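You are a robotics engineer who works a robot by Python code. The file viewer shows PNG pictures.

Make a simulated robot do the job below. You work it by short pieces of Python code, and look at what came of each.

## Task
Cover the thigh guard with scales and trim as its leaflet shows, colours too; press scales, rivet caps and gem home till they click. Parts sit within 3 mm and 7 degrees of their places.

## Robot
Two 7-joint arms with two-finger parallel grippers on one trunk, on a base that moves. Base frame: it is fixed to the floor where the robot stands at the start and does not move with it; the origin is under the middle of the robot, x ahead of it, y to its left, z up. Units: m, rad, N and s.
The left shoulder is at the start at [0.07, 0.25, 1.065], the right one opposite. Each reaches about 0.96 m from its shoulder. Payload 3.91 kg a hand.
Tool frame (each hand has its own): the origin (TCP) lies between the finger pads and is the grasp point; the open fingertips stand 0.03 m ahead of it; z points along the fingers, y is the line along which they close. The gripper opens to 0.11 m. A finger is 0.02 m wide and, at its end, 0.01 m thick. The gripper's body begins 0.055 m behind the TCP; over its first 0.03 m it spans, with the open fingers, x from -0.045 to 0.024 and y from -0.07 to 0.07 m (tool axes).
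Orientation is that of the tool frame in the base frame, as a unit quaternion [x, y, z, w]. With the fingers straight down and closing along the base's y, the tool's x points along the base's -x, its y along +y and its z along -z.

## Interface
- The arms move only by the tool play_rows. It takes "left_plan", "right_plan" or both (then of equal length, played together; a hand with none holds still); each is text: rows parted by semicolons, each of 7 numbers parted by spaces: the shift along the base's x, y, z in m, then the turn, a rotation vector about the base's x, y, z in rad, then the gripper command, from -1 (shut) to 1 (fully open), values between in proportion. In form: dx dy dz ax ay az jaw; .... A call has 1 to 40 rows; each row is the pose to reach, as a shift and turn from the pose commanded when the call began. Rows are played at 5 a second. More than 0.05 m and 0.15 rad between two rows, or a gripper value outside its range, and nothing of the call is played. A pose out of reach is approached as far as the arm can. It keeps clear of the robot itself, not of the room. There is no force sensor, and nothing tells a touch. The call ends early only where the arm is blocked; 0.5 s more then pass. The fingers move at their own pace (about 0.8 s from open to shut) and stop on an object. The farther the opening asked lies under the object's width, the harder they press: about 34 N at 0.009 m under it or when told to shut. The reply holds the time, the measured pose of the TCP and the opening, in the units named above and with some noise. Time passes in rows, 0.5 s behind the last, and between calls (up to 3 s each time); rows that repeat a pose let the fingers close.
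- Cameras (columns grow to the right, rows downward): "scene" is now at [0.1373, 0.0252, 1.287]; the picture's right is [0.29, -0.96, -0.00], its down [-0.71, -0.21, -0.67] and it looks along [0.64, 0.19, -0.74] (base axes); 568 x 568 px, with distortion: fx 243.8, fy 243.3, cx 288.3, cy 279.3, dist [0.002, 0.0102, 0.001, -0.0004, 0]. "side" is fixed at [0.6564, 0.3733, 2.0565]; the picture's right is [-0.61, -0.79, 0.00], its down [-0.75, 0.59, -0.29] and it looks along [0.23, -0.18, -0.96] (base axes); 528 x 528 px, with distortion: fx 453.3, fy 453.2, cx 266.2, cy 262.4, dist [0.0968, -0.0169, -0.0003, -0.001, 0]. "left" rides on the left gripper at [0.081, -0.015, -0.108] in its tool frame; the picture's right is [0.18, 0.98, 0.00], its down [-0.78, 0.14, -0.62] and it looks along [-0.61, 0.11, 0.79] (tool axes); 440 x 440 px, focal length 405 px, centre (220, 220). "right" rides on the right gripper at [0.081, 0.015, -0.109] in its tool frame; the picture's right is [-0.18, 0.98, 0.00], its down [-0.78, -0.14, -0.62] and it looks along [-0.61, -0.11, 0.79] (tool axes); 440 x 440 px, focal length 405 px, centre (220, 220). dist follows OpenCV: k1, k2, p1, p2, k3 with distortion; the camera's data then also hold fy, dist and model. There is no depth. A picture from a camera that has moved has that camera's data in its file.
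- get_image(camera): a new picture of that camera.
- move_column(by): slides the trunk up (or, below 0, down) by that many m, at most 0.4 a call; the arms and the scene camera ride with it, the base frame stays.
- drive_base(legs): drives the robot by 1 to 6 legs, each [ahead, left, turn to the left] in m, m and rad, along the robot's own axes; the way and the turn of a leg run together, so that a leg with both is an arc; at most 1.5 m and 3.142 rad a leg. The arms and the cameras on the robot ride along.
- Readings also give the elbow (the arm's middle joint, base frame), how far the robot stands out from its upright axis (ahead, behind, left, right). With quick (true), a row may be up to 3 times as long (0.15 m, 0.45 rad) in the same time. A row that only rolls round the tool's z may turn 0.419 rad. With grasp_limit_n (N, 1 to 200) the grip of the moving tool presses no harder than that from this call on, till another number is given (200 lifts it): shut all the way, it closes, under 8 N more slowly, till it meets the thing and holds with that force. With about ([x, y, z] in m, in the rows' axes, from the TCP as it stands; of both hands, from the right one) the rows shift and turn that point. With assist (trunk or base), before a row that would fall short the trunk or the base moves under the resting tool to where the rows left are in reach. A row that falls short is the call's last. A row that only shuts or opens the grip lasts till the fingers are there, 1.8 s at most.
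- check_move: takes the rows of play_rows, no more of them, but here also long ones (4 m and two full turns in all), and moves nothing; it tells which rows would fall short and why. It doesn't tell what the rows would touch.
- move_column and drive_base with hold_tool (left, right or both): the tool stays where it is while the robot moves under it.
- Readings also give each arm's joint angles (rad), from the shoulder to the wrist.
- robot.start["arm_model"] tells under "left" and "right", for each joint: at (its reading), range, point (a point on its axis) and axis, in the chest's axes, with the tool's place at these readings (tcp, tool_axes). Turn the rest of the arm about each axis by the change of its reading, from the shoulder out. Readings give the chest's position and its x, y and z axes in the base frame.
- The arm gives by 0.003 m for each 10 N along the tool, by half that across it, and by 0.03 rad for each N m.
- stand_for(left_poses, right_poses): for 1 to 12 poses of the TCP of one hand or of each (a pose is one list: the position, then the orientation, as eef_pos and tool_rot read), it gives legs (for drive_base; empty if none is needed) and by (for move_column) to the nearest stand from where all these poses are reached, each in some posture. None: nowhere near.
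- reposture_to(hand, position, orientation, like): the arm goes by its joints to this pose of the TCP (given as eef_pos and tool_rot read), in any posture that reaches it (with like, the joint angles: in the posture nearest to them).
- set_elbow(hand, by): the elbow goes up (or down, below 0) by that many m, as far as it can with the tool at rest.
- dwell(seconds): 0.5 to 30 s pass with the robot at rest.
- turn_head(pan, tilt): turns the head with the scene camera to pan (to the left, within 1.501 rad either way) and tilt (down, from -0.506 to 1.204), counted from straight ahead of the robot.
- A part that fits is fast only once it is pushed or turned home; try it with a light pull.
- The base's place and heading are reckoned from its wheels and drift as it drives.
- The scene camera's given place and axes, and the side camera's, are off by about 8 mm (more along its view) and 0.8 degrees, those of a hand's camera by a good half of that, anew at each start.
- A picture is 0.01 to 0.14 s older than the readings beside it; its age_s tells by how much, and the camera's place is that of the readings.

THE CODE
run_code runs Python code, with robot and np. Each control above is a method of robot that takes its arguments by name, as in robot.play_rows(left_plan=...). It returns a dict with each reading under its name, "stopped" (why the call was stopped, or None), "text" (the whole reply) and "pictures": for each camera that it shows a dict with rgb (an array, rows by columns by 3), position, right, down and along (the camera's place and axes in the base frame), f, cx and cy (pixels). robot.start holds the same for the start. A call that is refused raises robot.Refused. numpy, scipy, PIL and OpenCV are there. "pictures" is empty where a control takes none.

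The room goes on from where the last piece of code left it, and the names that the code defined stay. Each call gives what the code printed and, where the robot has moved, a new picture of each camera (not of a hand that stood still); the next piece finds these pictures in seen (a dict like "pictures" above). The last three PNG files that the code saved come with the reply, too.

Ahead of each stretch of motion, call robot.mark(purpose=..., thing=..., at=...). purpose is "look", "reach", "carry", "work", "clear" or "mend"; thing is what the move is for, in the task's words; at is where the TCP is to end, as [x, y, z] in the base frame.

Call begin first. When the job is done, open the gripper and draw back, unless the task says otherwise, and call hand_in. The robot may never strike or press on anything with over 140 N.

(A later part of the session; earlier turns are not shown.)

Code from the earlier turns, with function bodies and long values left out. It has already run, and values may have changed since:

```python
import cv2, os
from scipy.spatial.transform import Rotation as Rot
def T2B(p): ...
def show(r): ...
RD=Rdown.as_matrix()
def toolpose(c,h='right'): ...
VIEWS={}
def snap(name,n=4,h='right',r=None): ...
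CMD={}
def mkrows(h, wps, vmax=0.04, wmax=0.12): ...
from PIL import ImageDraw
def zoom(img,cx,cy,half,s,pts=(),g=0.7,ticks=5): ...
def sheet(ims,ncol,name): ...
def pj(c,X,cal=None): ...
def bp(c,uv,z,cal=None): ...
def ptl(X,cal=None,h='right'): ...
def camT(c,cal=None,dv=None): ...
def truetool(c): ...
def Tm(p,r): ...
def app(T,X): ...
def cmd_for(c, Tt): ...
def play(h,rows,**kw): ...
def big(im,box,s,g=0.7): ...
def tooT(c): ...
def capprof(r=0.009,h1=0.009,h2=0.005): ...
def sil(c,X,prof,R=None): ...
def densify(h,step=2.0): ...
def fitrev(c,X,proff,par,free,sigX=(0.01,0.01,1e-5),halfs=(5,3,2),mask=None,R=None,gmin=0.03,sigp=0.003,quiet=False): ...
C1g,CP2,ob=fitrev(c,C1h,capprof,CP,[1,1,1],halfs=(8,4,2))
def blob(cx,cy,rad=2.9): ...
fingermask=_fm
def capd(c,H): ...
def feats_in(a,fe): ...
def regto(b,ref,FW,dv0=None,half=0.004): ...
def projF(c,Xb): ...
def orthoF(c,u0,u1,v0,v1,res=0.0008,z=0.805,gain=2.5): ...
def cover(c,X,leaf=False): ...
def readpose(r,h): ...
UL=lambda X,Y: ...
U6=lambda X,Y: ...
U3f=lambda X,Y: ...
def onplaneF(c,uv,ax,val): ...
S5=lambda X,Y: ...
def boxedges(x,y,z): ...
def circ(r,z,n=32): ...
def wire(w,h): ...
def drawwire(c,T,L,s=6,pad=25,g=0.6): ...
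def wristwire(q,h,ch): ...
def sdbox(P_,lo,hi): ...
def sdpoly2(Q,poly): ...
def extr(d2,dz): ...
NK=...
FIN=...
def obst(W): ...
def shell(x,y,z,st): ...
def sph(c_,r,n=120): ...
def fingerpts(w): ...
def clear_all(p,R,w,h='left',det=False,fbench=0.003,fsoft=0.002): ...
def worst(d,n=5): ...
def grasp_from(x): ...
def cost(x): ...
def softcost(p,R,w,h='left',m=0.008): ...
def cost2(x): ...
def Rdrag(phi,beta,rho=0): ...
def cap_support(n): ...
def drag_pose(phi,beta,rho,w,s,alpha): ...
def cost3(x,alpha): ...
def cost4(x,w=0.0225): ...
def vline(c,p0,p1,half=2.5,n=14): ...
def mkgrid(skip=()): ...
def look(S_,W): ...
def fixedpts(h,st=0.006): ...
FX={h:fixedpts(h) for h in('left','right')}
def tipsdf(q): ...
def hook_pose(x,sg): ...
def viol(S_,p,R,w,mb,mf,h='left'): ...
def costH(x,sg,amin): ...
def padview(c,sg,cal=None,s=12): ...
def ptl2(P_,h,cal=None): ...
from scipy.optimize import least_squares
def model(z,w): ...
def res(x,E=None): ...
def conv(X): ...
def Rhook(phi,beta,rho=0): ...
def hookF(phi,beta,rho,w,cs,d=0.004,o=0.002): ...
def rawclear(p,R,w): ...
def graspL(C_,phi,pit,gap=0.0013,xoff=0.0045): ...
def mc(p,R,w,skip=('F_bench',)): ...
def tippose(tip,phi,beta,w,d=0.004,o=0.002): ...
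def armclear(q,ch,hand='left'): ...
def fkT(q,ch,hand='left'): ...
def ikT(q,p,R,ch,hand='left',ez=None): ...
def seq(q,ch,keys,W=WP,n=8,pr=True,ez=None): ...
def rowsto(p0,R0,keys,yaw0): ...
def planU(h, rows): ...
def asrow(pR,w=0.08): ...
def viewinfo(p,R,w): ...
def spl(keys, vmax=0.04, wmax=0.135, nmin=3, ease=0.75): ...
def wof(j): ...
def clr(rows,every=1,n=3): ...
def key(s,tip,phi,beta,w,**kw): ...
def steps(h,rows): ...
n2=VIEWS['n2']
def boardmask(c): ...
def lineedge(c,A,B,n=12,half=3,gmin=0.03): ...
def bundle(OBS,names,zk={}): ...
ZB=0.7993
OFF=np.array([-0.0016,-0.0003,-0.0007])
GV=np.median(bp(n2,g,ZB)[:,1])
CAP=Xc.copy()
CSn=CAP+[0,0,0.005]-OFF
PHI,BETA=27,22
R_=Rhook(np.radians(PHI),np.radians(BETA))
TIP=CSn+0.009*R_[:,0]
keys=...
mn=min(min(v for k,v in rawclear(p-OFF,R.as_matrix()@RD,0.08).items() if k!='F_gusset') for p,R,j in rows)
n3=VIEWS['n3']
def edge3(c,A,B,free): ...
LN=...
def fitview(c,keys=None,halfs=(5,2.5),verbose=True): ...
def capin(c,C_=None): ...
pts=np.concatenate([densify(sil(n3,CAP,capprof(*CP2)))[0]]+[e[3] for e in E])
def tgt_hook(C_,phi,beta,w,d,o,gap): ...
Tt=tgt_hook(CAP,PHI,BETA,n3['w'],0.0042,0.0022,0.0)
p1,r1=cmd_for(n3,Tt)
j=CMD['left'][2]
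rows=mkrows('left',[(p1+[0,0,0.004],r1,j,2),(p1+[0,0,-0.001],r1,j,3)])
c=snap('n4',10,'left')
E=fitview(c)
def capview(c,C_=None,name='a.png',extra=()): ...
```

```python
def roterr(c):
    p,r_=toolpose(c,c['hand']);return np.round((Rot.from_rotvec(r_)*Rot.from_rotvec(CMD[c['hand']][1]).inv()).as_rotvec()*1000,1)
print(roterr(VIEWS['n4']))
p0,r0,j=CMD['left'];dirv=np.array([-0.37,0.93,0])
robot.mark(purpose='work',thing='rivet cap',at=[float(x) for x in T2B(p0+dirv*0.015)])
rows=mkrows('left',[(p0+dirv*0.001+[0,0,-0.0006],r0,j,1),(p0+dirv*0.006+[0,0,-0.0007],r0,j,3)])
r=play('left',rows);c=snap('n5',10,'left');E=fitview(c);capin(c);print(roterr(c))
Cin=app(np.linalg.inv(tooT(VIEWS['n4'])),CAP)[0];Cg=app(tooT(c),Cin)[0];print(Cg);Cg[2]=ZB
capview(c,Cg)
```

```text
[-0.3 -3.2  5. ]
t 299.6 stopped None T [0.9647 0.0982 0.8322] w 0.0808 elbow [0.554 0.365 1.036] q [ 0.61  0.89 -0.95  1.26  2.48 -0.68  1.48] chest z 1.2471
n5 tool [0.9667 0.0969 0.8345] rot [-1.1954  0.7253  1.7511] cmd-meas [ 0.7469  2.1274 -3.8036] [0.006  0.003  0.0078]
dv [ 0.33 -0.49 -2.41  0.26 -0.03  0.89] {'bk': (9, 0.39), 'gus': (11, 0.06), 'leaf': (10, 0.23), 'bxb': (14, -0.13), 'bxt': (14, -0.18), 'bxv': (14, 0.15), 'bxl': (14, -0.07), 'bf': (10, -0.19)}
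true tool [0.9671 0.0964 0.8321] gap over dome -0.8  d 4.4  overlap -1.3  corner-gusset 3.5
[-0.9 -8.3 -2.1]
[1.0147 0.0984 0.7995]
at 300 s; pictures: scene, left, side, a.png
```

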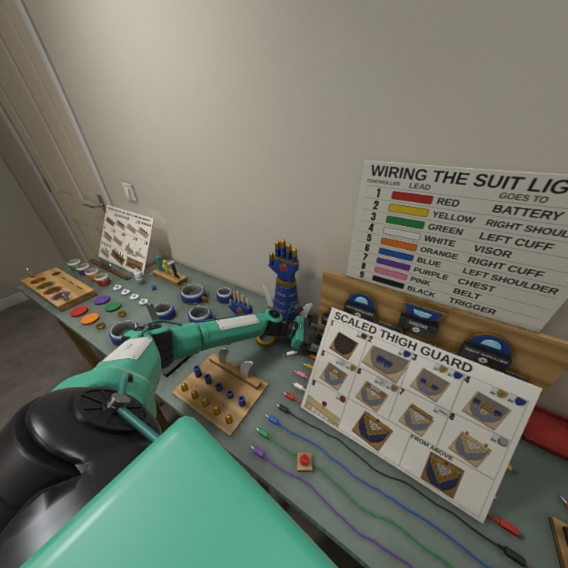

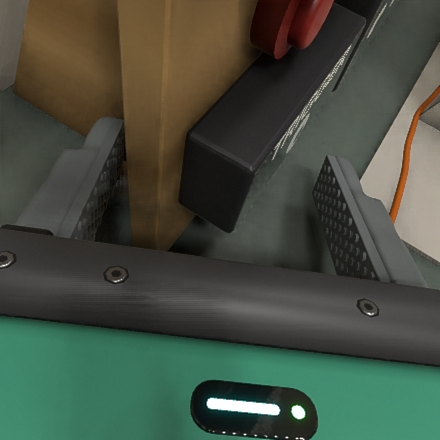

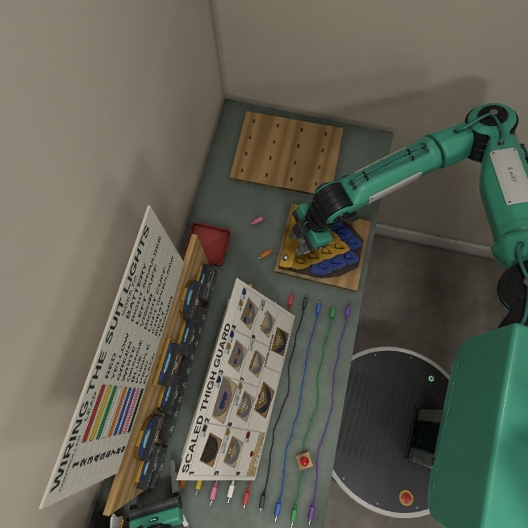

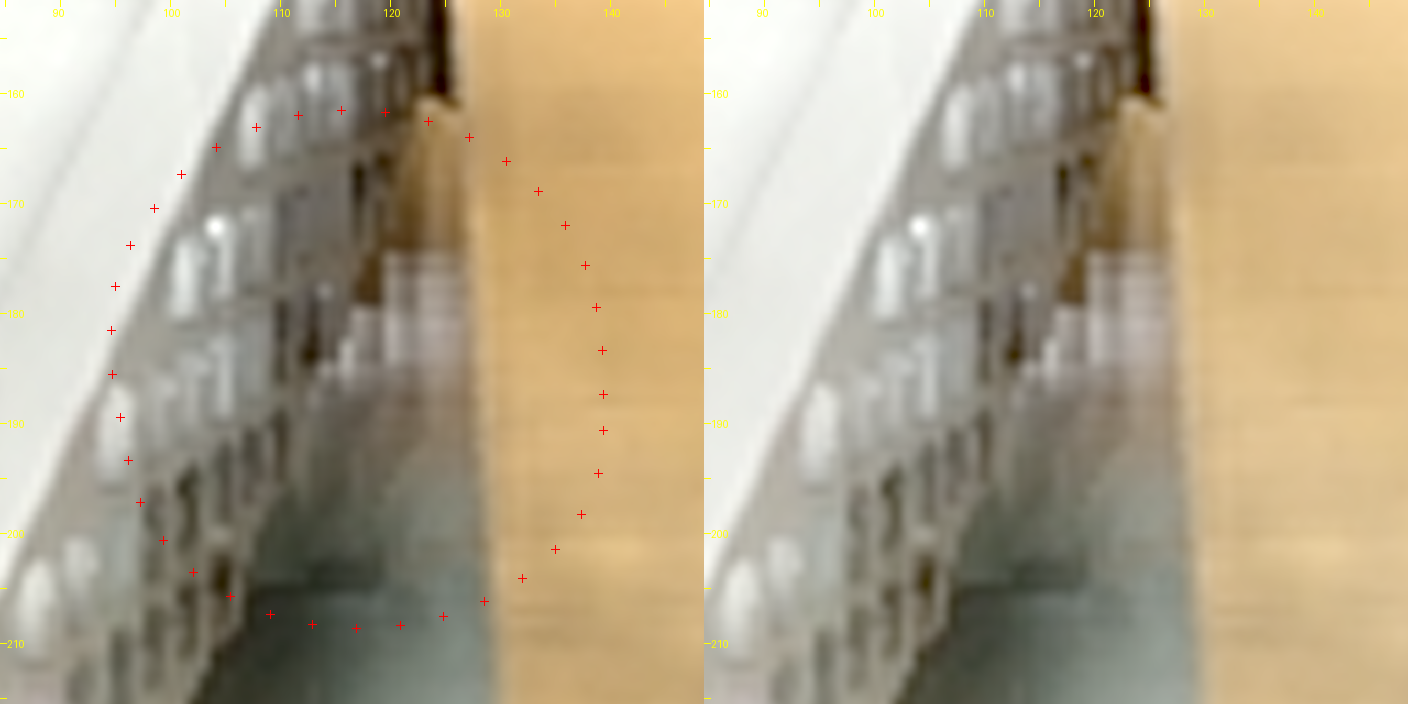

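```python
def cappose(c,C_,mask=None,tilt=True,halfs=(4,2.5,2),gmin=0.02,sig=(0.004,0.004,0.0001)):
    m=boardmask2(c) if mask is None else mask
    X,_,ob=fitrev(c,C_,capprof,CP2,[0,0,0],mask=m,halfs=halfs,gmin=gmin,sigX=sig);return X,ob
def boardmask2(c):
    m=np.zeros((440,440),np.uint8);w=c['w']
    for sg in(-1,1):
        P_=[[x,sg*(w/2+y),z] for x in(-0.0093,0.01) for y in(0.0001,0.010) for z in(0.0293,-0.05)]
        cv2.fillConvexPoly(m,cv2.convexHull(np.round(ptl(np.array(P_),h=c['hand'])).astype(np.int32)),1)
    P_=np.array([[u,v,z] for u in(0.9806,0.9924) for v in(0.118,0.05) for z in(ZB,0.88)])
    cv2.fillConvexPoly(m,cv2.convexHull(np.round(pj(c,P_)).astype(np.int32)),1);cv2.fillConvexPoly(m,np.array([[0,226],[439,290],[439,439],[0,439]]),1);return cv2.dilate(m,np.ones((3,3),np.uint8))>0
for n,near,far in(('n3',(116,209.0),(126,167.3)),('n4',(116,207.3),(126,163.0)),('n5',(115,205.2),(124.5,161.0))):
    c=VIEWS[n];print(n,'near',np.round(bp(c,near,ZB),4),'far',np.round(bp(c,far,ZB+0.011),4),'tool',np.round(truetool(c)[0],4))
sheet([zoom(VIEWS[n]['rgbf'],118,185,28,9,g=0.5) for n in('n3','n4','n5')],3,'a.png')
```

```text
n3 near [1.0126 0.1041 0.7993] far [1.018  0.0895 0.8103] tool [0.9678 0.0971 0.8395]
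n4 near [1.0125 0.1042 0.7993] far [1.0183 0.0895 0.8103] tool [0.9699 0.0946 0.8321]
n5 near [1.011  0.105  0.7993] far [1.0168 0.0903 0.8103] tool [0.9671 0.0964 0.8321]
at 300 s; pictures: a.png
```

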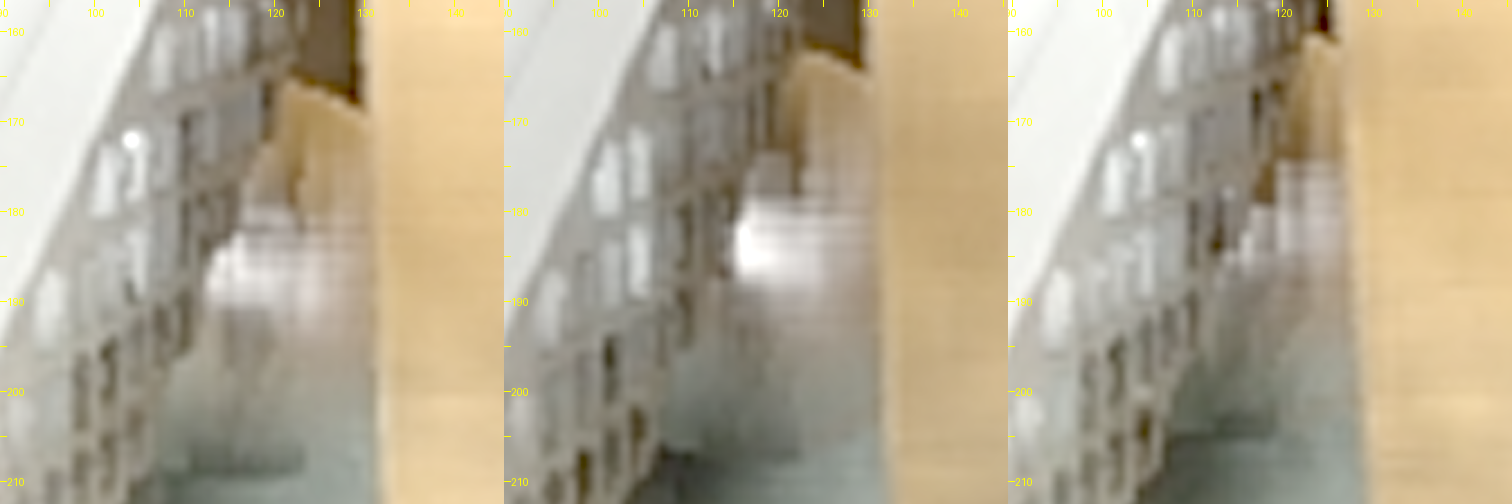

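```python
p0,r0,j=CMD['left'];dirv=np.array([-0.12,0.99,0])
rows=mkrows('left',[(p0+dirv*0.009,r0,j,3)]);clr(rows,3,4)
r=play('left',rows);c=snap('n6',10,'left');E=fitview(c);print(roterr(c),np.round(truetool(c)[0],4))
Cg=app(tooT(c),Cin)[0];print(Cg);Cg[2]=ZB
X,ob=cappose(c,Cg);capin(c,X)
capview(c,X)
```

```text
1 [0.967 0.102 0.831] B_cone 8.2, F_gusset 8.6, F_board 10.0, B_bench 10.2
3 [0.966 0.108 0.831] B_cone 4.5, B_bench 10.2, B_gbase 10.4, F_bench 11.0
t 300.6 stopped None T [0.9634 0.11   0.8332] w 0.0808 elbow [0.55  0.369 1.038] q [ 0.6   0.9  -0.94  1.26  2.49 -0.69  1.47] chest z 1.2475
n6 tool [0.9643 0.1094 0.8325] rot [-1.1963  0.7237  1.7546] cmd-meas [ 2.0719 -1.4784 -1.8102] [0.0069 0.0046 0.0043]
dv [ 0.98 -0.97 -0.56 -0.08  0.13  0.19] {'bk': (14, 0.28), 'gus': (11, -0.07), 'leaf': (12, 0.1), 'bxb': (14, -0.02), 'bxt': (14, -0.19), 'bxv': (14, 0.28), 'bxl': (14, -0.16), 'bf': (14, -0.27)}
[-0.4 -7.4  1.3] [0.9653 0.1084 0.832 ]
[1.0128 0.1106 0.7993]
rev [1.0142 0.1093 0.7993] par [9.19 6.04 8.54] n 19 mad 0.72
true tool [0.9653 0.1084 0.832 ] gap over dome -0.7  d 3.3  overlap -0.5  corner-gusset 15.6
at 301 s; pictures: scene, left, side, a.png
```

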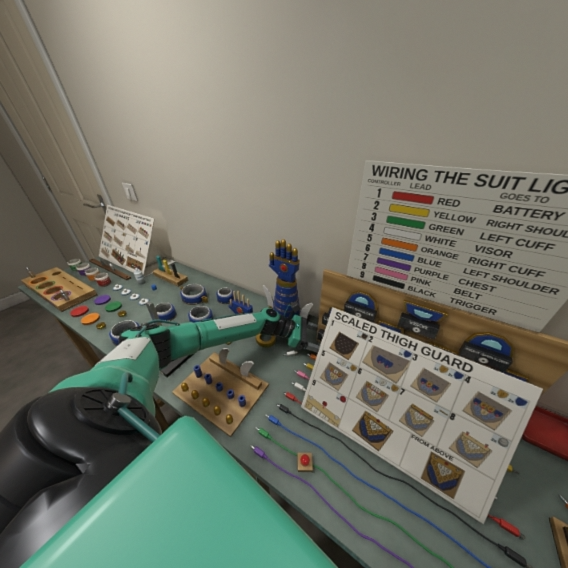

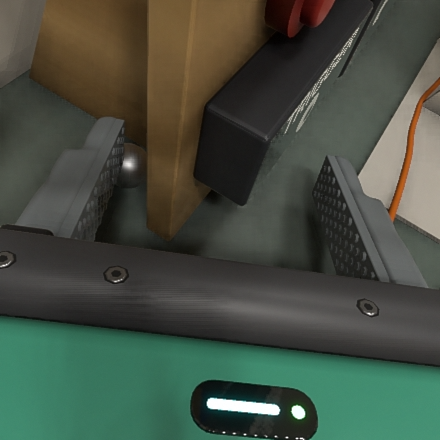

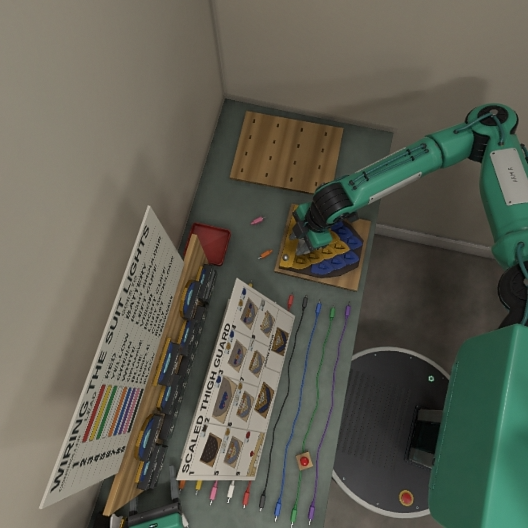

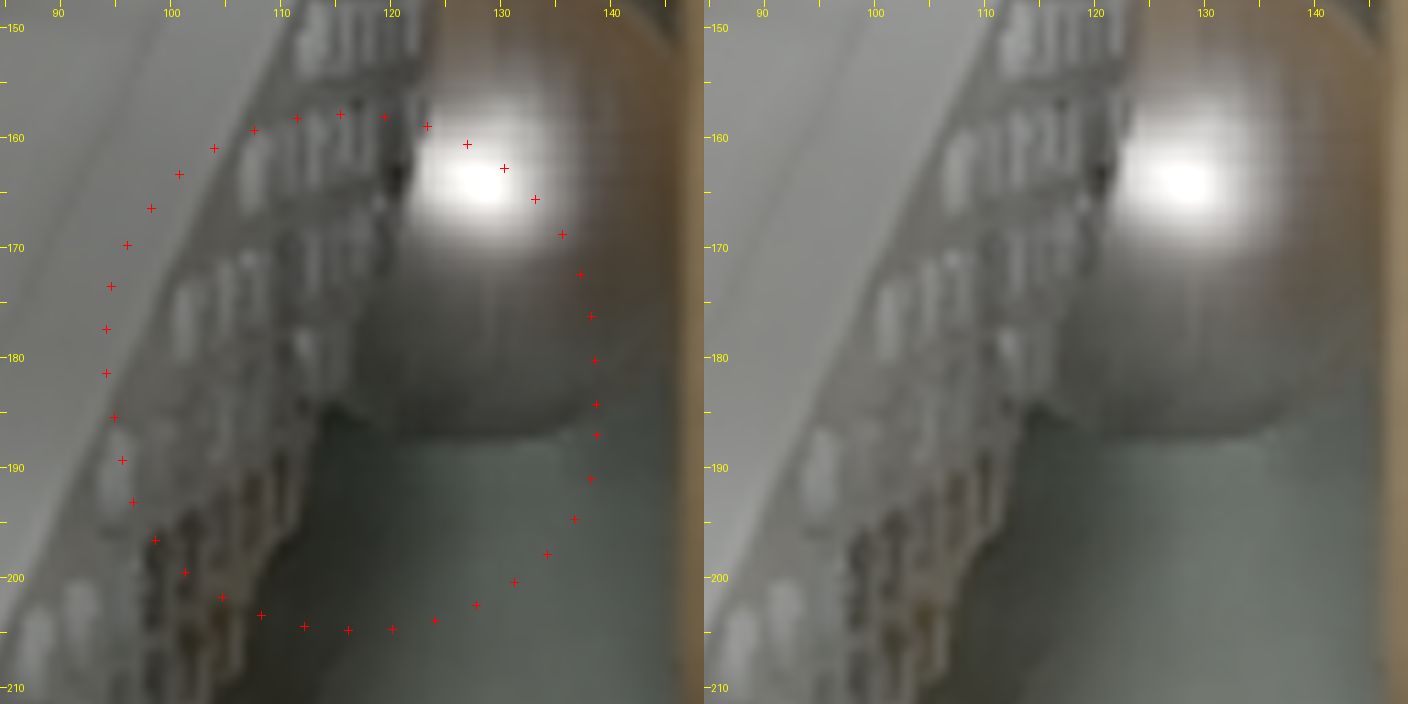

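```python
c=VIEWS['n6'];X=bp(c,(128,165.5),ZB+0.006);X[2]=ZB
X,ob=cappose(c,X);capin(c,X);CAP6=X.copy();print(X-CAP)
capview(c,X)
```

```text
rev [1.0161 0.0997 0.7993] par [9.19 6.04 8.54] n 20 mad 0.09
true tool [0.9653 0.1084 0.832 ] gap over dome -4.2  d 0.7  overlap -9.3  corner-gusset 15.6
[-0.0012  0.0027 -0.    ]
at 301 s; pictures: a.png
```

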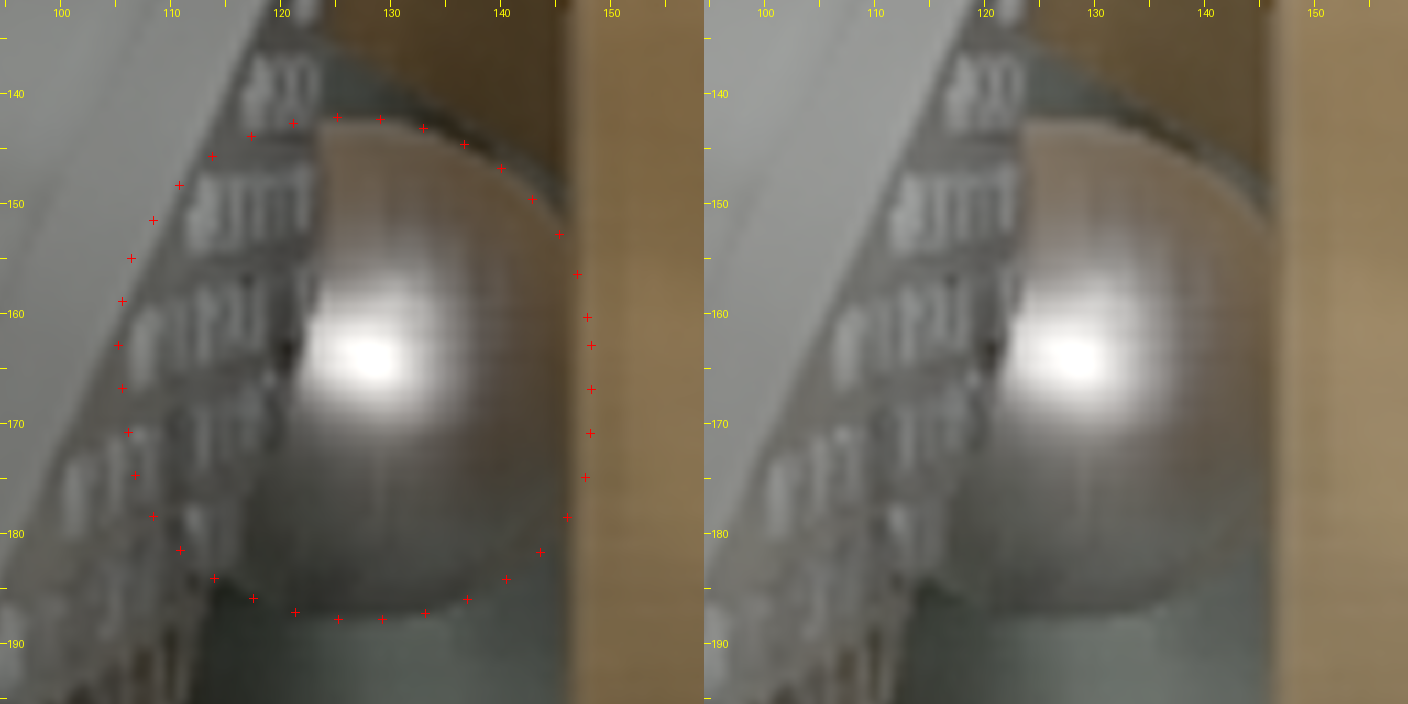

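```python
CAP0=CAP.copy();CAP=CAP6.copy();c=VIEWS['n6'];PHI,BETA=27,28
Tt=tgt_hook(CAP,PHI,BETA,c['w'],0.004,0.0034,0.0)
print(worst(rawclear(Tt[:3,3]-OFF,Tt[:3,:3],0.0807),7))
p1,r1=cmd_for(c,Tt);p0,r0,j=CMD['left'];print(p1,p0)
rows=mkrows('left',[(p0+[0,0,0.008],(Rot.from_rotvec((Rot.from_rotvec(r1)*Rot.from_rotvec(r0).inv()).as_rotvec()*0.4)*Rot.from_rotvec(r0)).as_rotvec(),j,2),(p1+[0,0,0.0045],r1,j,3)]);clr(rows,1,4)
robot.mark(purpose='mend',thing='rivet cap',at=[float(x) for x in T2B(p1)])
r=play('left',rows);c=snap('n7',10,'left');E=fitview(c);print(roterr(c))
X,ob=cappose(c,CAP,halfs=(2,2));capin(c,CAP);capview(c,CAP)
```

```text
F_gusset -0.5, F_leaf 7.0, F_board 8.6, F_boxes 10.5, F_bench 11.2, F_plugs 15.1, B_cone 15.2
[0.9711 0.0919 0.832 ] [0.9664 0.1079 0.8307]
1 [0.966 0.108 0.835] B_cone 4.6, F_board 12.1, B_gbase 13.0, F_boxes 13.7
2 [0.966 0.108 0.839] B_cone 4.7, F_board 12.1, F_boxes 13.7, B_fin 13.9
3 [0.968 0.103 0.838] B_cone 7.7, F_gusset 9.3, F_board 11.1, F_boxes 12.2
4 [0.97  0.097 0.837] F_gusset 4.1, F_board 10.0, F_boxes 10.7, F_leaf 11.0
5 [0.971 0.092 0.836] F_gusset -1.2, F_leaf 8.3, F_board 9.0, F_boxes 9.2
t 302.0 stopped None T [0.9698 0.0949 0.836 ] w 0.0813 elbow [0.569 0.371 1.061] q [ 0.71  0.92 -1.08  1.31  2.35 -0.62  1.67] chest z 1.2475
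n7 tool [0.9696 0.0938 0.835 ] rot [-1.0863  0.6636  1.8182] cmd-meas [ 1.5444 -1.9359  1.5213] [ 0.0063  0.0068 -0.0052]
dv [ 1.15  0.09  0.71 -0.02  0.01  3.6 ] {'bk': (13, 0.31), 'gus': (11, 0.21), 'leaf': (10, 0.22), 'bxb': (14, -0.92), 'bxt': (14, -0.18), 'bxv': (14, -0.16), 'bxl': (14, 0.03), 'bf': (8, -0.05)}
[ 1.2 -3.3  8.4]
rev [1.0181 0.1016 0.7993] par [9.19 6.04 8.54] n 8 mad 0.55
true tool [0.9709 0.094  0.8357] gap over dome 1.3  d 2.1  overlap 1.0  corner-gusset 2.2
at 302 s; pictures: scene, left, side, a.png
```

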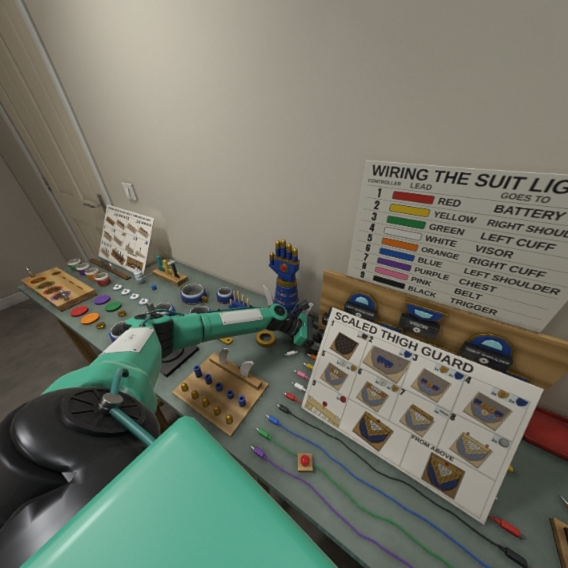

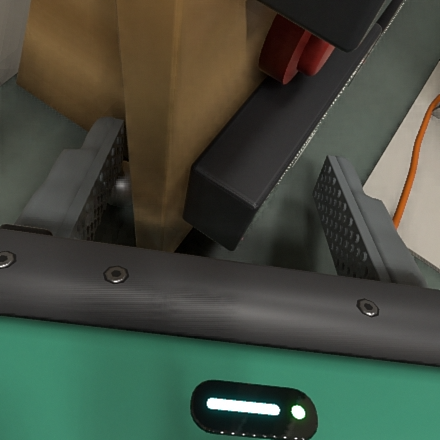

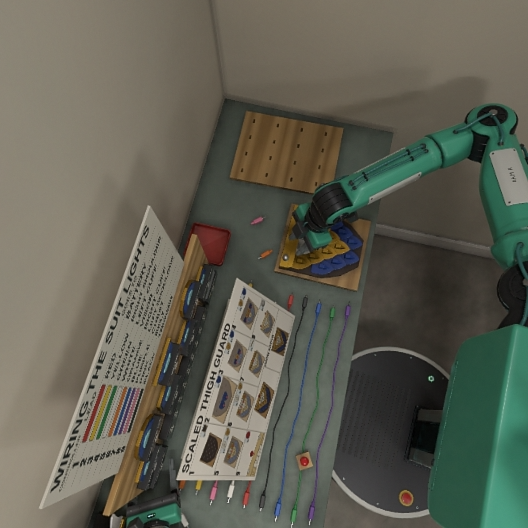

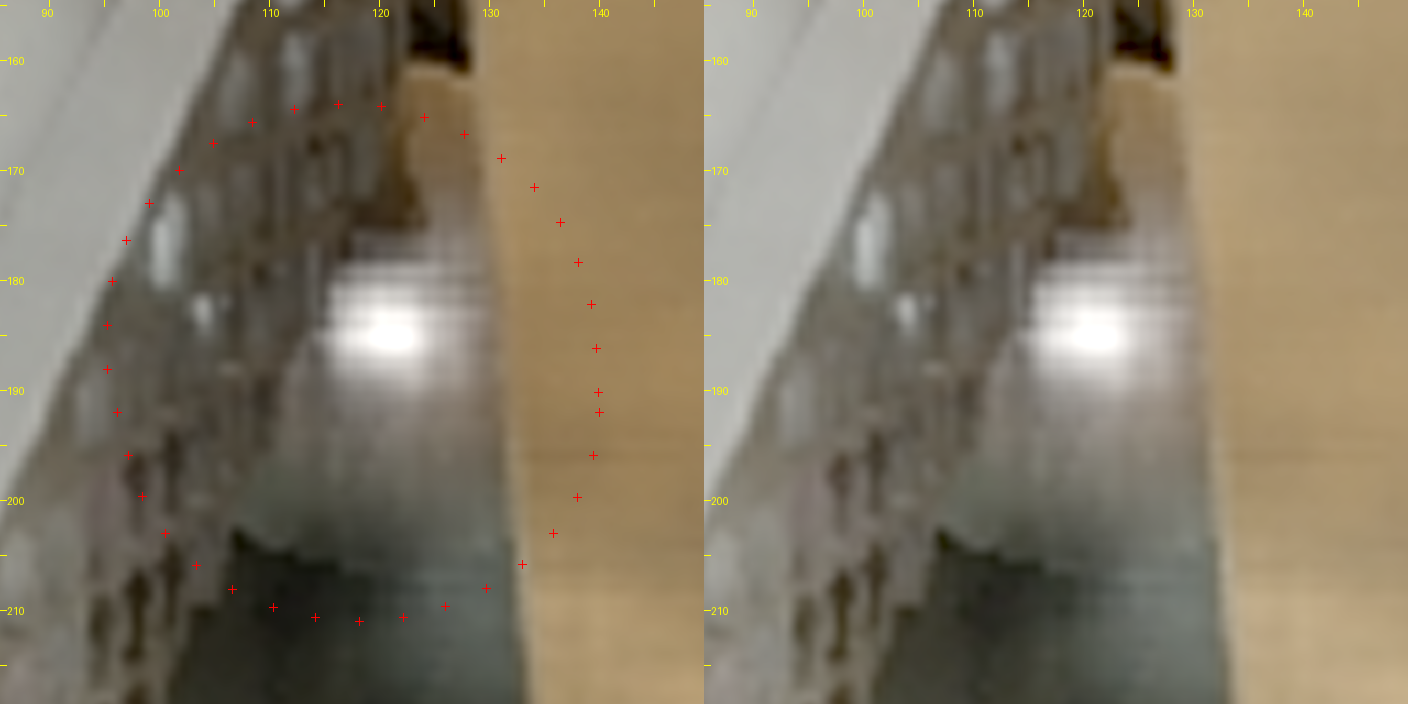

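```python
c=VIEWS['n7'];X=bp(c,(121,183.5),ZB+0.006);X[2]=ZB
X,ob=cappose(c,X,halfs=(3,2));capin(c,X);print(X-CAP6,X-CAP0)
capview(c,X,extra=[zoom(c['rgbf'],105,140,32,11,g=0.55),zoom(VIEWS['n4']['rgbf'],105,140,32,11,g=0.55)])
for n in('n3','n4','n5','n6','n7'):
    p,R=truetool(VIEWS[n]);print(n,np.round(p,4),np.round(Rot.from_matrix(R@RD.T).as_rotvec(),4),VIEWS[n]['w'])
```

```text
rev [1.0167 0.0974 0.7993] par [9.19 6.04 8.54] n 9 mad 0.10
true tool [0.9709 0.094  0.8357] gap over dome 0.2  d 1.6  overlap -1.1  corner-gusset 2.2
[ 0.0006 -0.0023  0.    ] [-0.0006  0.0004  0.    ]
n3 [0.9677 0.0972 0.8397] [-1.1856  0.7278  1.7632] 0.0807
n4 [0.9699 0.0948 0.8323] [-1.1951  0.7234  1.7617] 0.0807
n5 [0.9671 0.0966 0.8322] [-1.1955  0.7245  1.7517] 0.0808
n6 [0.9653 0.1085 0.832 ] [-1.1961  0.7236  1.7548] 0.0808
n7 [0.9709 0.094  0.8357] [-1.0881  0.6621  1.8213] 0.0813
at 302 s; pictures: a.png
```

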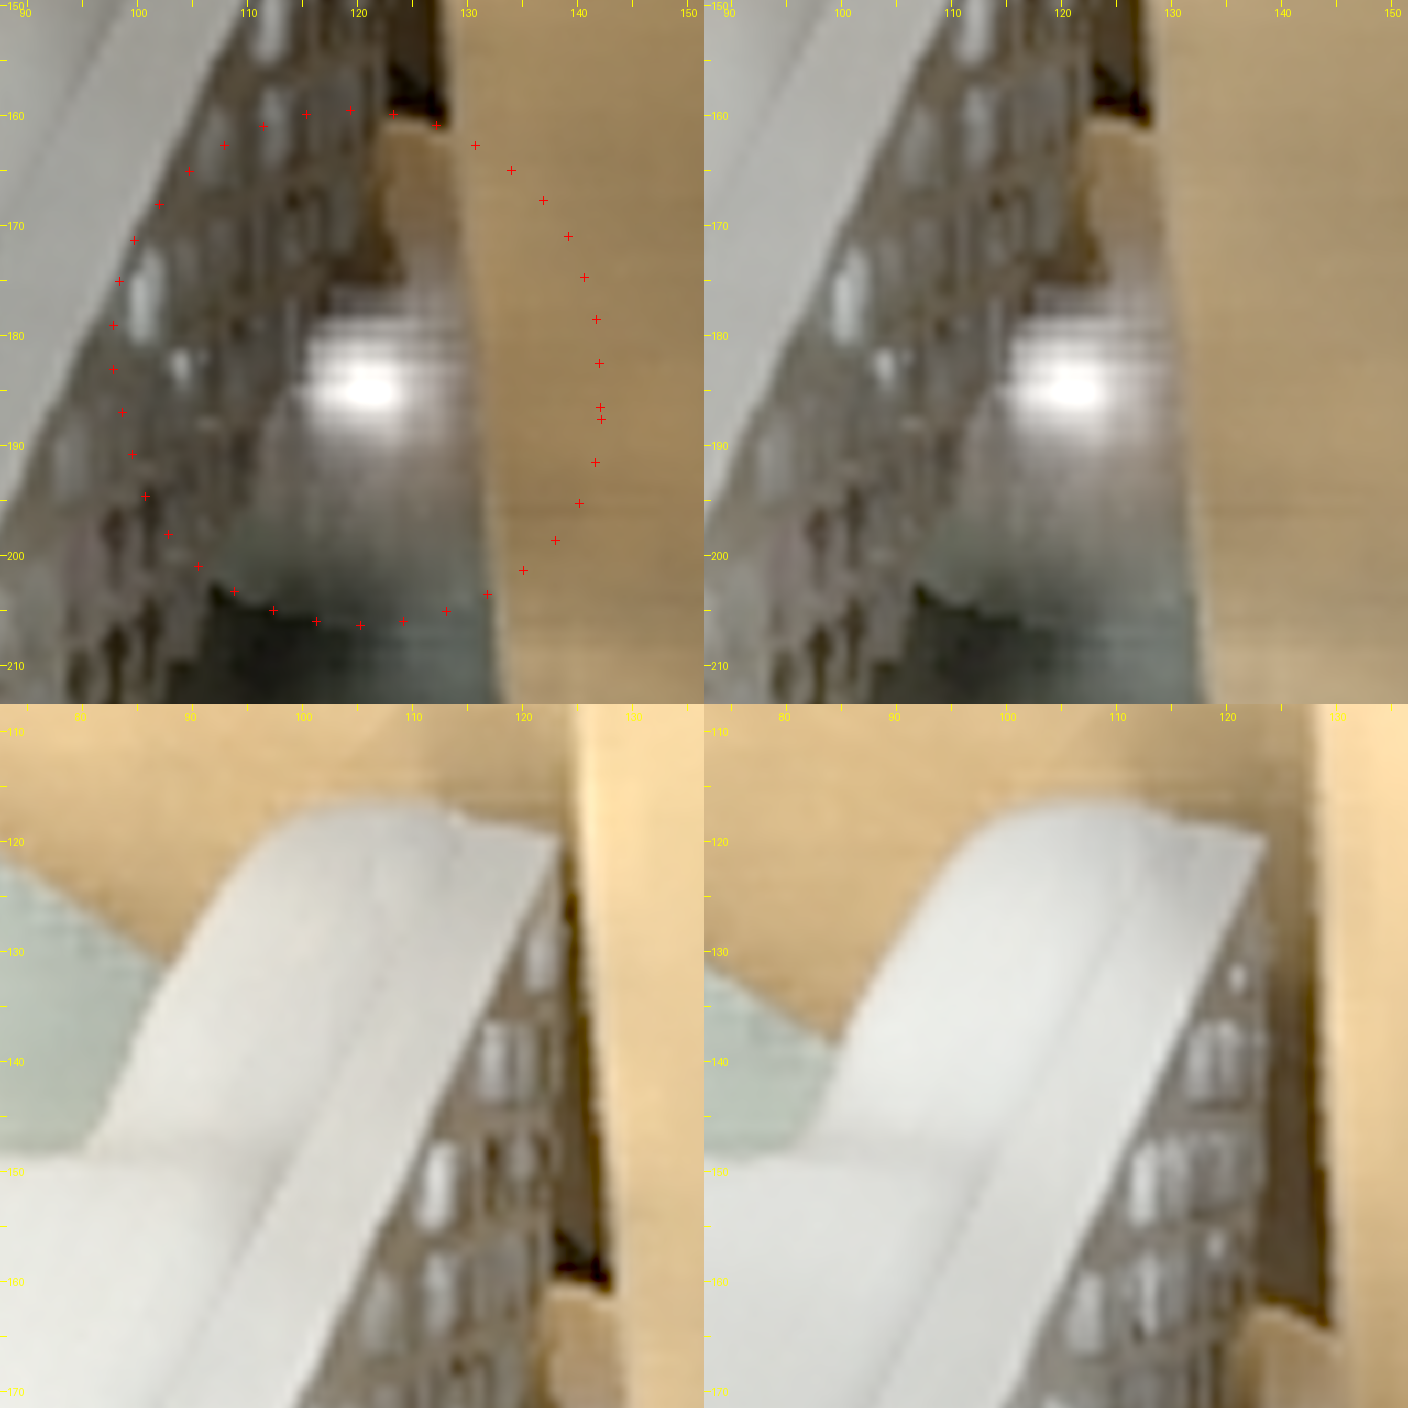

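```python
CAP=X.copy();CAP7=X.copy()
from scipy.optimize import differential_evolution as DEv
def edgepose(C_,phi,beta,rho,w,gam,o):
    # lower inner edge of the back finger on the dome; gam: angle of the normal from the finger's underside, towards its pad side
    R=Rhook(phi,beta,rho);nt=np.array([np.cos(gam),-np.sin(gam),0]);q=np.array([-0.0095,-w/2,0.0295-o]);n=R@nt
    return np.array(C_)+[0,0,0.005]+0.009*n-R@q,R,n
def mumax(n,dirn,reff=0.0087):
    P_=0.009*n[:2];h=0.005+0.009*n[2];b=P_@dirn;disc=b*b-(P_@P_-reff**2)
    return (-b+np.sqrt(max(disc,0)))/h
print(Rhook(0.45,0.5,0.3)[:,0],Rhook(0.45,0.5,-0.3)[:,0])
NK['gv']=GV-OFF[1]
SG2=mkgrid(skip=('gusset',))
def evalE(x,dirn,L=0.012):
    phi,beta,rho,w,gam=x;p,R,n=edgepose(CAP,phi,beta,rho,w,gam,0.003);m=9
    for s_ in(0,L):
        pp=p+np.r_[dirn*s_,0]-OFF;m=min(m,look(SG2,pp+FX['left']@R.T).min(),look(SG2,pp+fingerpts(w)@R.T).min())
    cg=min((p+R@[xx,-w/2-yy,0.0297])[1] for xx in(-0.0098,0.0098) for yy in(0,0.006))-GV
    fo=np.r_[dirn,-1]/np.sqrt(2);cone=np.arccos(-fo@n)
    return mumax(n,dirn),m,cg,cone,n,p,R
for az in(15,25,35,45):
    dirn=np.array([-np.sin(np.radians(az)),np.cos(np.radians(az))])
    def cost(x):
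        mu,m,cg,cone,n,_,_=evalE(x,dirn);return -mu+200*max(0,0.005-m)+200*max(0,0.0015-cg)+3*max(0,cone-0.55)
    s=DEv(cost,[(0.1,0.8),(0.3,0.9),(-0.8,0.8),(0.06,0.11),(0,1.0)],seed=1,maxiter=60,popsize=12,tol=1e-3,polish=False)
    mu,m,cg,cone,n,p,R=evalE(s.x,dirn);print(az,'phi,beta,rho',np.round(np.degrees(s.x[:3]),1),'w %.3f gam %.1f'%(s.x[3],np.degrees(s.x[4])),'mu %.2f clr %.1f cg %.1f cone %.0f'%(mu,m*1000,cg*1000,np.degrees(cone)),np.round(n,2),'|',worst(rawclear(p-OFF,R,s.x[3]),6))
```

```text
[-0.0669 -0.541   0.8384] [ 0.4653 -0.2839  0.8384]
15 phi,beta,rho [ 24.5  30.5 -13.9] w 0.092 gam 1.5 mu 0.97 clr 5.0 cg 1.5 cone 26 [ 0.44 -0.34  0.83] | F_gusset 1.4, F_boxes 5.0, F_leaf 5.3, B_fin 5.9, B_boxes 8.0, F_fin 9.0
25 phi,beta,rho [ 24.2  32.6 -14.8] w 0.094 gam 7.8 mu 1.04 clr 5.0 cg 1.5 cone 25 [ 0.56 -0.3   0.78] | F_gusset 1.4, F_boxes 5.0, F_leaf 5.0, B_fin 5.7, B_boxes 6.4, F_bench 8.6
35 phi,beta,rho [ 24.7  34.1 -10.2] w 0.093 gam 24.8 mu 1.13 clr 5.0 cg 1.5 cone 29 [ 0.71 -0.18  0.68] | F_gusset 1.4, B_boxes 4.9, B_fin 5.0, F_leaf 5.1, B_board 5.1, F_boxes 5.8
45 phi,beta,rho [23.6 34.1 -5.3] w 0.093 gam 40.3 mu 1.27 clr 5.0 cg 1.5 cone 32 [ 0.81 -0.07  0.58] | F_gusset 1.4, B_fin 5.0, B_board 5.7, F_leaf 6.4, F_bench 7.6, F_fin 7.6
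at 302 s; pictures: none, as the robot has not moved
```

```python
def edgepose(C_,phi,beta,rho,w,gam,o):
    R=Rhook(phi,beta,rho);nt=np.array([np.cos(gam),-np.sin(gam),0]);q=np.array([-0.0095,-w/2-(0.009 if gam<0 else 0),0.0295-o]);n=R@nt
    return np.array(C_)+[0,0,0.005]+0.009*n-R@q,R,n
def evalE(x,dirn,C_,L=0.012,o=0.0035):
    phi,beta,rho,w,gam=x;p,R,n=edgepose(C_,phi,beta,rho,w,gam,o);m=9
    for s_ in(0,L):
        pp=p+np.r_[dirn*s_,0]-OFF;m=min(m,look(SG2,pp+FX['left']@R.T).min(),look(SG2,pp+fingerpts(w)@R.T).min())
    cg=min((p+R@[xx,-w/2-yy,0.0297])[1] for xx in(-0.0098,0.0098) for yy in(0,0.006))-GV
    fo=np.r_[dirn,-1]/np.sqrt(2);cone=np.arccos(-fo@n)
    return mumax(n,dirn),m,cg,cone,n,p,R
def bestE(C_,az,L=0.012,o=0.0035,gr=(0,1.0),clr_=0.005,cone_=0.55):
    dirn=np.array([-np.sin(np.radians(az)),np.cos(np.radians(az))])
    def cost(x):
        mu,m,cg,cone,n,_,_=evalE(x,dirn,C_,L,o);return -mu+200*max(0,clr_-m)+200*max(0,0.002-cg)+3*max(0,cone-cone_)
    s=DEv(cost,[(0.1,1.3),(0.25,1.1),(-0.8,0.8),(0.03,0.11),gr],seed=1,maxiter=70,popsize=12,tol=1e-3,polish=False)
    mu,m,cg,cone,n,p,R=evalE(s.x,dirn,C_,L,o);print(np.round(C_[:2],4),az,'phi,beta,rho',np.round(np.degrees(s.x[:3]),1),'w %.3f gam %.1f'%(s.x[3],np.degrees(s.x[4])),'mu %.2f clr %.1f cg %.1f cone %.0f'%(mu,m*1000,cg*1000,np.degrees(cone)),np.round(n,2),'|',worst(rawclear(p-OFF,R,s.x[3]),5));return s.x
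for az in(-20,-40):bestE(CAP,az,gr=(-1.0,-0.01))
for az in(40,45,50):bestE(CAP,az)
for C_,az in(((1.0075,0.1065),15),((1.0075,0.1065),25),((1.011,0.103),20),((1.011,0.103),28),((1.002,0.122),25),((0.997,0.134),50),((0.98,0.143),80)):
    for gr in((0,1.0),(-1,-0.01)):bestE(np.r_[C_,ZB],az,L=0.018,o=0.005,gr=gr)
```

```text
[1.0167 0.0974] -20 phi,beta,rho [ 25.1  15.2 -18.3] w 0.089 gam -23.2 mu 0.79 clr 3.7 cg 2.0 cone 31 [ 0.03 -0.27  0.96] | F_gusset 2.0, F_board 3.6, F_leaf 3.6, F_bench 12.6, F_boxes 13.3
[1.0167 0.0974] -40 phi,beta,rho [ 24.7  15.2 -20.2] w 0.090 gam -29.3 mu 0.80 clr 3.4 cg 2.0 cone 31 [-0.04 -0.3   0.95] | F_gusset 2.0, F_board 3.2, F_leaf 3.3, F_bench 12.5, F_boxes 13.5
[1.0167 0.0974] 40 phi,beta,rho [ 24.8  33.4 -10.7] w 0.094 gam 29.9 mu 1.17 clr 5.0 cg 2.0 cone 31 [ 0.77 -0.11  0.63] | F_gusset 1.9, B_boxes 4.9, F_leaf 5.0, B_fin 5.0, F_boxes 5.5
[1.0167 0.0974] 45 phi,beta,rho [25.1 34.  -8.9] w 0.092 gam 35.5 mu 1.24 clr 5.0 cg 2.0 cone 31 [ 0.8  -0.07  0.59] | F_gusset 1.9, B_fin 4.9, B_board 5.1, F_boxes 5.1, B_boxes 5.2
[1.0167 0.0974] 50 phi,beta,rho [24.6 33.7 -6.7] w 0.092 gam 41.7 mu 1.33 clr 5.0 cg 2.0 cone 32 [ 0.83 -0.02  0.55] | F_gusset 1.9, B_fin 4.9, B_board 5.3, F_bench 7.0, F_boxes 7.1
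[1.0075 0.1065] 15 phi,beta,rho [24.9 38.4  2. ] w 0.082 gam 0.0 mu 1.18 clr 5.0 cg 2.8 cone 8 [ 0.23 -0.58  0.78] | F_gusset 2.7, B_board 5.0, F_leaf 5.8, F_bench 6.0, F_board 7.8
[1.0075 0.1065] 15 phi,beta,rho [ 17.9  38.7 -31.3] w 0.094 gam -17.2 mu 1.16 clr 5.0 cg 2.6 cone 17 [ 0.42 -0.5   0.76] | F_gusset 2.5, F_board 4.9, B_boxes 4.9, B_fin 5.1, F_leaf 5.1
[1.0075 0.1065] 25 phi,beta,rho [22.2 38.3 -2.6] w 0.086 gam 2.4 mu 1.19 clr 5.0 cg 3.5 cone 7 [ 0.31 -0.54  0.78] | F_gusset 3.4, F_leaf 5.0, B_board 5.1, F_bench 8.2, F_board 10.3
[1.0075 0.1065] 25 phi,beta,rho [ 19.2  39.1 -29.1] w 0.094 gam -0.6 mu 1.19 clr 5.0 cg 3.6 cone 25 [ 0.63 -0.37  0.68] | F_gusset 3.5, B_boxes 4.9, B_fin 5.1, B_board 5.3, F_leaf 5.5
[1.011 0.103] 20 phi,beta,rho [25.  36.1 -7. ] w 0.086 gam 0.0 mu 1.12 clr 5.2 cg 2.0 cone 14 [ 0.36 -0.48  0.8 ] | F_gusset 1.9, B_board 5.1, F_leaf 5.8, F_bench 8.3, B_boxes 8.6
[1.011 0.103] 20 phi,beta,rho [ 17.9  32.7 -37.3] w 0.107 gam -24.2 mu 1.08 clr 5.1 cg 2.0 cone 17 [ 0.38 -0.43  0.82] | F_gusset 2.0, B_boxes 5.0, F_boxes 5.3, B_fin 5.5, B_board 5.8
[1.011 0.103] 28 phi,beta,rho [22.3 36.5 -6.4] w 0.089 gam 10.9 mu 1.16 clr 5.0 cg 2.0 cone 16 [ 0.49 -0.41  0.77] | F_gusset 1.9, B_board 4.9, F_leaf 5.1, B_fin 7.6, F_bench 8.0
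[1.011 0.103] 28 phi,beta,rho [ 19.2  34.1 -32.7] w 0.102 gam -7.4 mu 1.13 clr 5.0 cg 2.0 cone 22 [ 0.57 -0.34  0.75] | F_gusset 2.0, F_boxes 5.0, B_boxes 5.1, B_fin 5.3, B_board 5.9
[1.002 0.122] 25 phi,beta,rho [26.  43.3 -1.4] w 0.081 gam 0.7 mu 1.29 clr 5.1 cg 17.9 cone 3 [ 0.33 -0.6   0.73] | B_board 5.1, F_bench 7.5, F_board 10.5, B_cone 11.7, F_plugs 12.0
[1.002 0.122] 25 phi,beta,rho [ 19.6  49.3 -25.8] w 0.090 gam -6.5 mu 1.43 clr 5.0 cg 15.0 cone 16 [ 0.55 -0.56  0.62] | B_board 4.9, B_fin 4.9, F_board 5.0, F_leaf 5.1, B_boxes 5.2
[0.997 0.134] 50 phi,beta,rho [ 21.8  46.5 -10.3] w 0.096 gam 29.8 mu 1.58 clr 5.0 cg 33.1 cone 21 [ 0.8  -0.28  0.53] | B_cone 5.0, F_bench 5.0, F_fin 5.2, B_board 5.2, B_fin 7.7
[0.997 0.134] 50 phi,beta,rho [ 19.3  55.8 -27.1] w 0.092 gam -0.6 mu 1.73 clr 5.0 cg 26.3 cone 15 [ 0.67 -0.55  0.5 ] | B_fin 5.0, B_boxes 5.0, F_leaf 5.3, F_board 5.3, F_bench 6.0
[0.98  0.143] 80 phi,beta,rho [23.3 27.5 -7.4] w 0.108 gam 57.3 mu 1.90 clr 5.0 cg 49.6 cone 28 [0.91 0.18 0.38] | F_bench 5.0, F_cone 5.0, F_plugs 5.9, B_plugs 9.5, B_cone 12.5
[0.98  0.143] 80 phi,beta,rho [ 13.2  56.6 -45.6] w 0.087 gam -0.6 mu 1.92 clr 5.0 cg 38.4 cone 26 [ 0.82 -0.41  0.39] | B_boxes 5.0, F_bench 5.1, B_fin 6.5, F_board 6.5, F_boxes 6.8
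at 302 s; pictures: none, as the robot has not moved
```

```python
def nearpts(p,R,w,n=5):
    out=[]
    for nm,Pt in(('B',FX['left']),('F',fingerpts(w))):
        d=obst(p-OFF+Pt@R.T)
        for k,v in d.items():i=v.argmin();out.append((v[i],nm+'_'+k,np.round(Pt[i],3),np.round(p+R@Pt[i],3)))
    for o in sorted(out,key=lambda o:o[0])[:n]:print('   %.1f'%(o[0]*1000),*o[1:])
dirn=np.array([-np.sin(np.radians(46)),np.cos(np.radians(46))])
for x in[(25,33,-7,0.092,37),(24,31,-4,0.092,40),(23,30,-2,0.094,42)]:
    xx=[*np.radians(x[:3]),x[3],np.radians(x[4])];mu,m,cg,cone,n,p,R=evalE(xx,dirn,CAP,0.013,0.004);print(x,'mu %.2f clr %.1f cg %.1f cone %.0f'%(mu,m*1000,cg*1000,np.degrees(cone)),np.round(n,2));nearpts(p,R,x[3],8)
def wire(c,I,lo,hi,s,col):
    d=ImageDraw.Draw(I);V=np.array([[a,b,e] for a in(lo[0],hi[0]) for b in(lo[1],hi[1]) for e in(lo[2],hi[2])])+OFF
    for i in range(8):
        for j_ in range(i):
            if bin(i^j_).count('1')==1:
                L=V[i]+np.linspace(0,1,20)[:,None]*(V[j_]-V[i]);o,R=camT(c);L=L[((L-o)@R)[:,2]>0.03]
                if len(L)>1:d.line([tuple(q) for q in(pj(c,L)+0.5)*s],fill=col)
ims=[]
for n in('n2','L3'):
    c=VIEWS[n];I=big(c['rgb'],(0,0,440,300),3);k=NK
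    wire(c,I,(k['bu0']-0.022,0.0,0.826),(k['bu0'],k['bv']-0.008,0.89),3,'red');wire(c,I,(k['bu0']-0.022,0.0,0.89),(k['bu0'],k['bv']-0.017,1.08),3,'cyan')
    P_=np.array([[k['fu'],a-0.004,b] for a,b in FIN])+OFF;ImageDraw.Draw(I).line([tuple(q) for q in(pj(c,P_)+0.5)*3],fill='yellow');ims.append(I)
sheet(ims,1,'a.png')
```

```text
(25, 33, -7, 0.092, 37) mu 1.24 clr 5.1 cg 1.5 cone 31 [ 0.8  -0.06  0.6 ]
   1.5 F_gusset [ 0.01  -0.046  0.03 ] [1.032 0.085 0.824]
   6.0 B_fin [ 0.022 -0.057 -0.081] [1.006 0.169 0.893]
   6.4 F_leaf [-0.005  0.06   0.01 ] [0.927 0.056 0.833]
   6.7 B_board [ 0.106 -0.002 -0.105] [0.978 0.124 0.981]
   6.8 F_boxes [0.01  0.046 0.03 ] [0.952 0.041 0.833]
   7.2 F_bench [-0.01  -0.051  0.03 ] [1.03  0.096 0.807]
   7.6 B_boxes [ 0.022  0.015 -0.055] [0.953 0.115 0.886]
   9.2 F_fin [-0.004 -0.061 -0.065] [1.007 0.171 0.862]
(24, 31, -4, 0.092, 40) mu 1.22 clr 5.5 cg 1.4 cone 30 [ 0.79 -0.06  0.62]
   1.4 F_gusset [ 0.01  -0.046  0.03 ] [1.031 0.085 0.824]
   6.9 F_leaf [0.005 0.06  0.01 ] [0.927 0.056 0.837]
   6.9 B_fin [ 0.022 -0.057 -0.074] [1.007 0.166 0.888]
   7.7 F_bench [-0.01  -0.051  0.03 ] [1.03  0.096 0.807]
   8.0 F_fin [-0.004 -0.061 -0.065] [1.007 0.172 0.86 ]
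   10.5 B_cone [-0.022 -0.057 -0.1  ] [0.986 0.205 0.863]
   10.6 F_boxes [0.01  0.046 0.03 ] [0.948 0.045 0.83 ]
   10.6 B_sock [-0.022 -0.057 -0.061] [1.    0.175 0.843]
(23, 30, -2, 0.094, 42) mu 1.21 clr 3.6 cg 1.2 cone 30 [ 0.78 -0.06  0.62]
   1.2 F_gusset [ 0.01  -0.047  0.03 ] [1.03  0.085 0.825]
   5.0 F_leaf [-0.01   0.057  0.025] [0.928 0.055 0.813]
   7.0 F_fin [-0.004 -0.062 -0.065] [1.008 0.173 0.859]
   7.7 B_fin [ 0.022 -0.057 -0.074] [1.006 0.166 0.887]
   7.9 F_bench [-0.01  -0.052  0.03 ] [1.03  0.096 0.807]
   9.0 B_cone [-0.022 -0.057 -0.1  ] [0.988 0.207 0.862]
   9.3 F_sock [-0.013 -0.062 -0.065] [1.006 0.177 0.852]
   9.8 B_sock [-0.022 -0.057 -0.061] [1.001 0.176 0.842]
at 302 s; pictures: a.png
```

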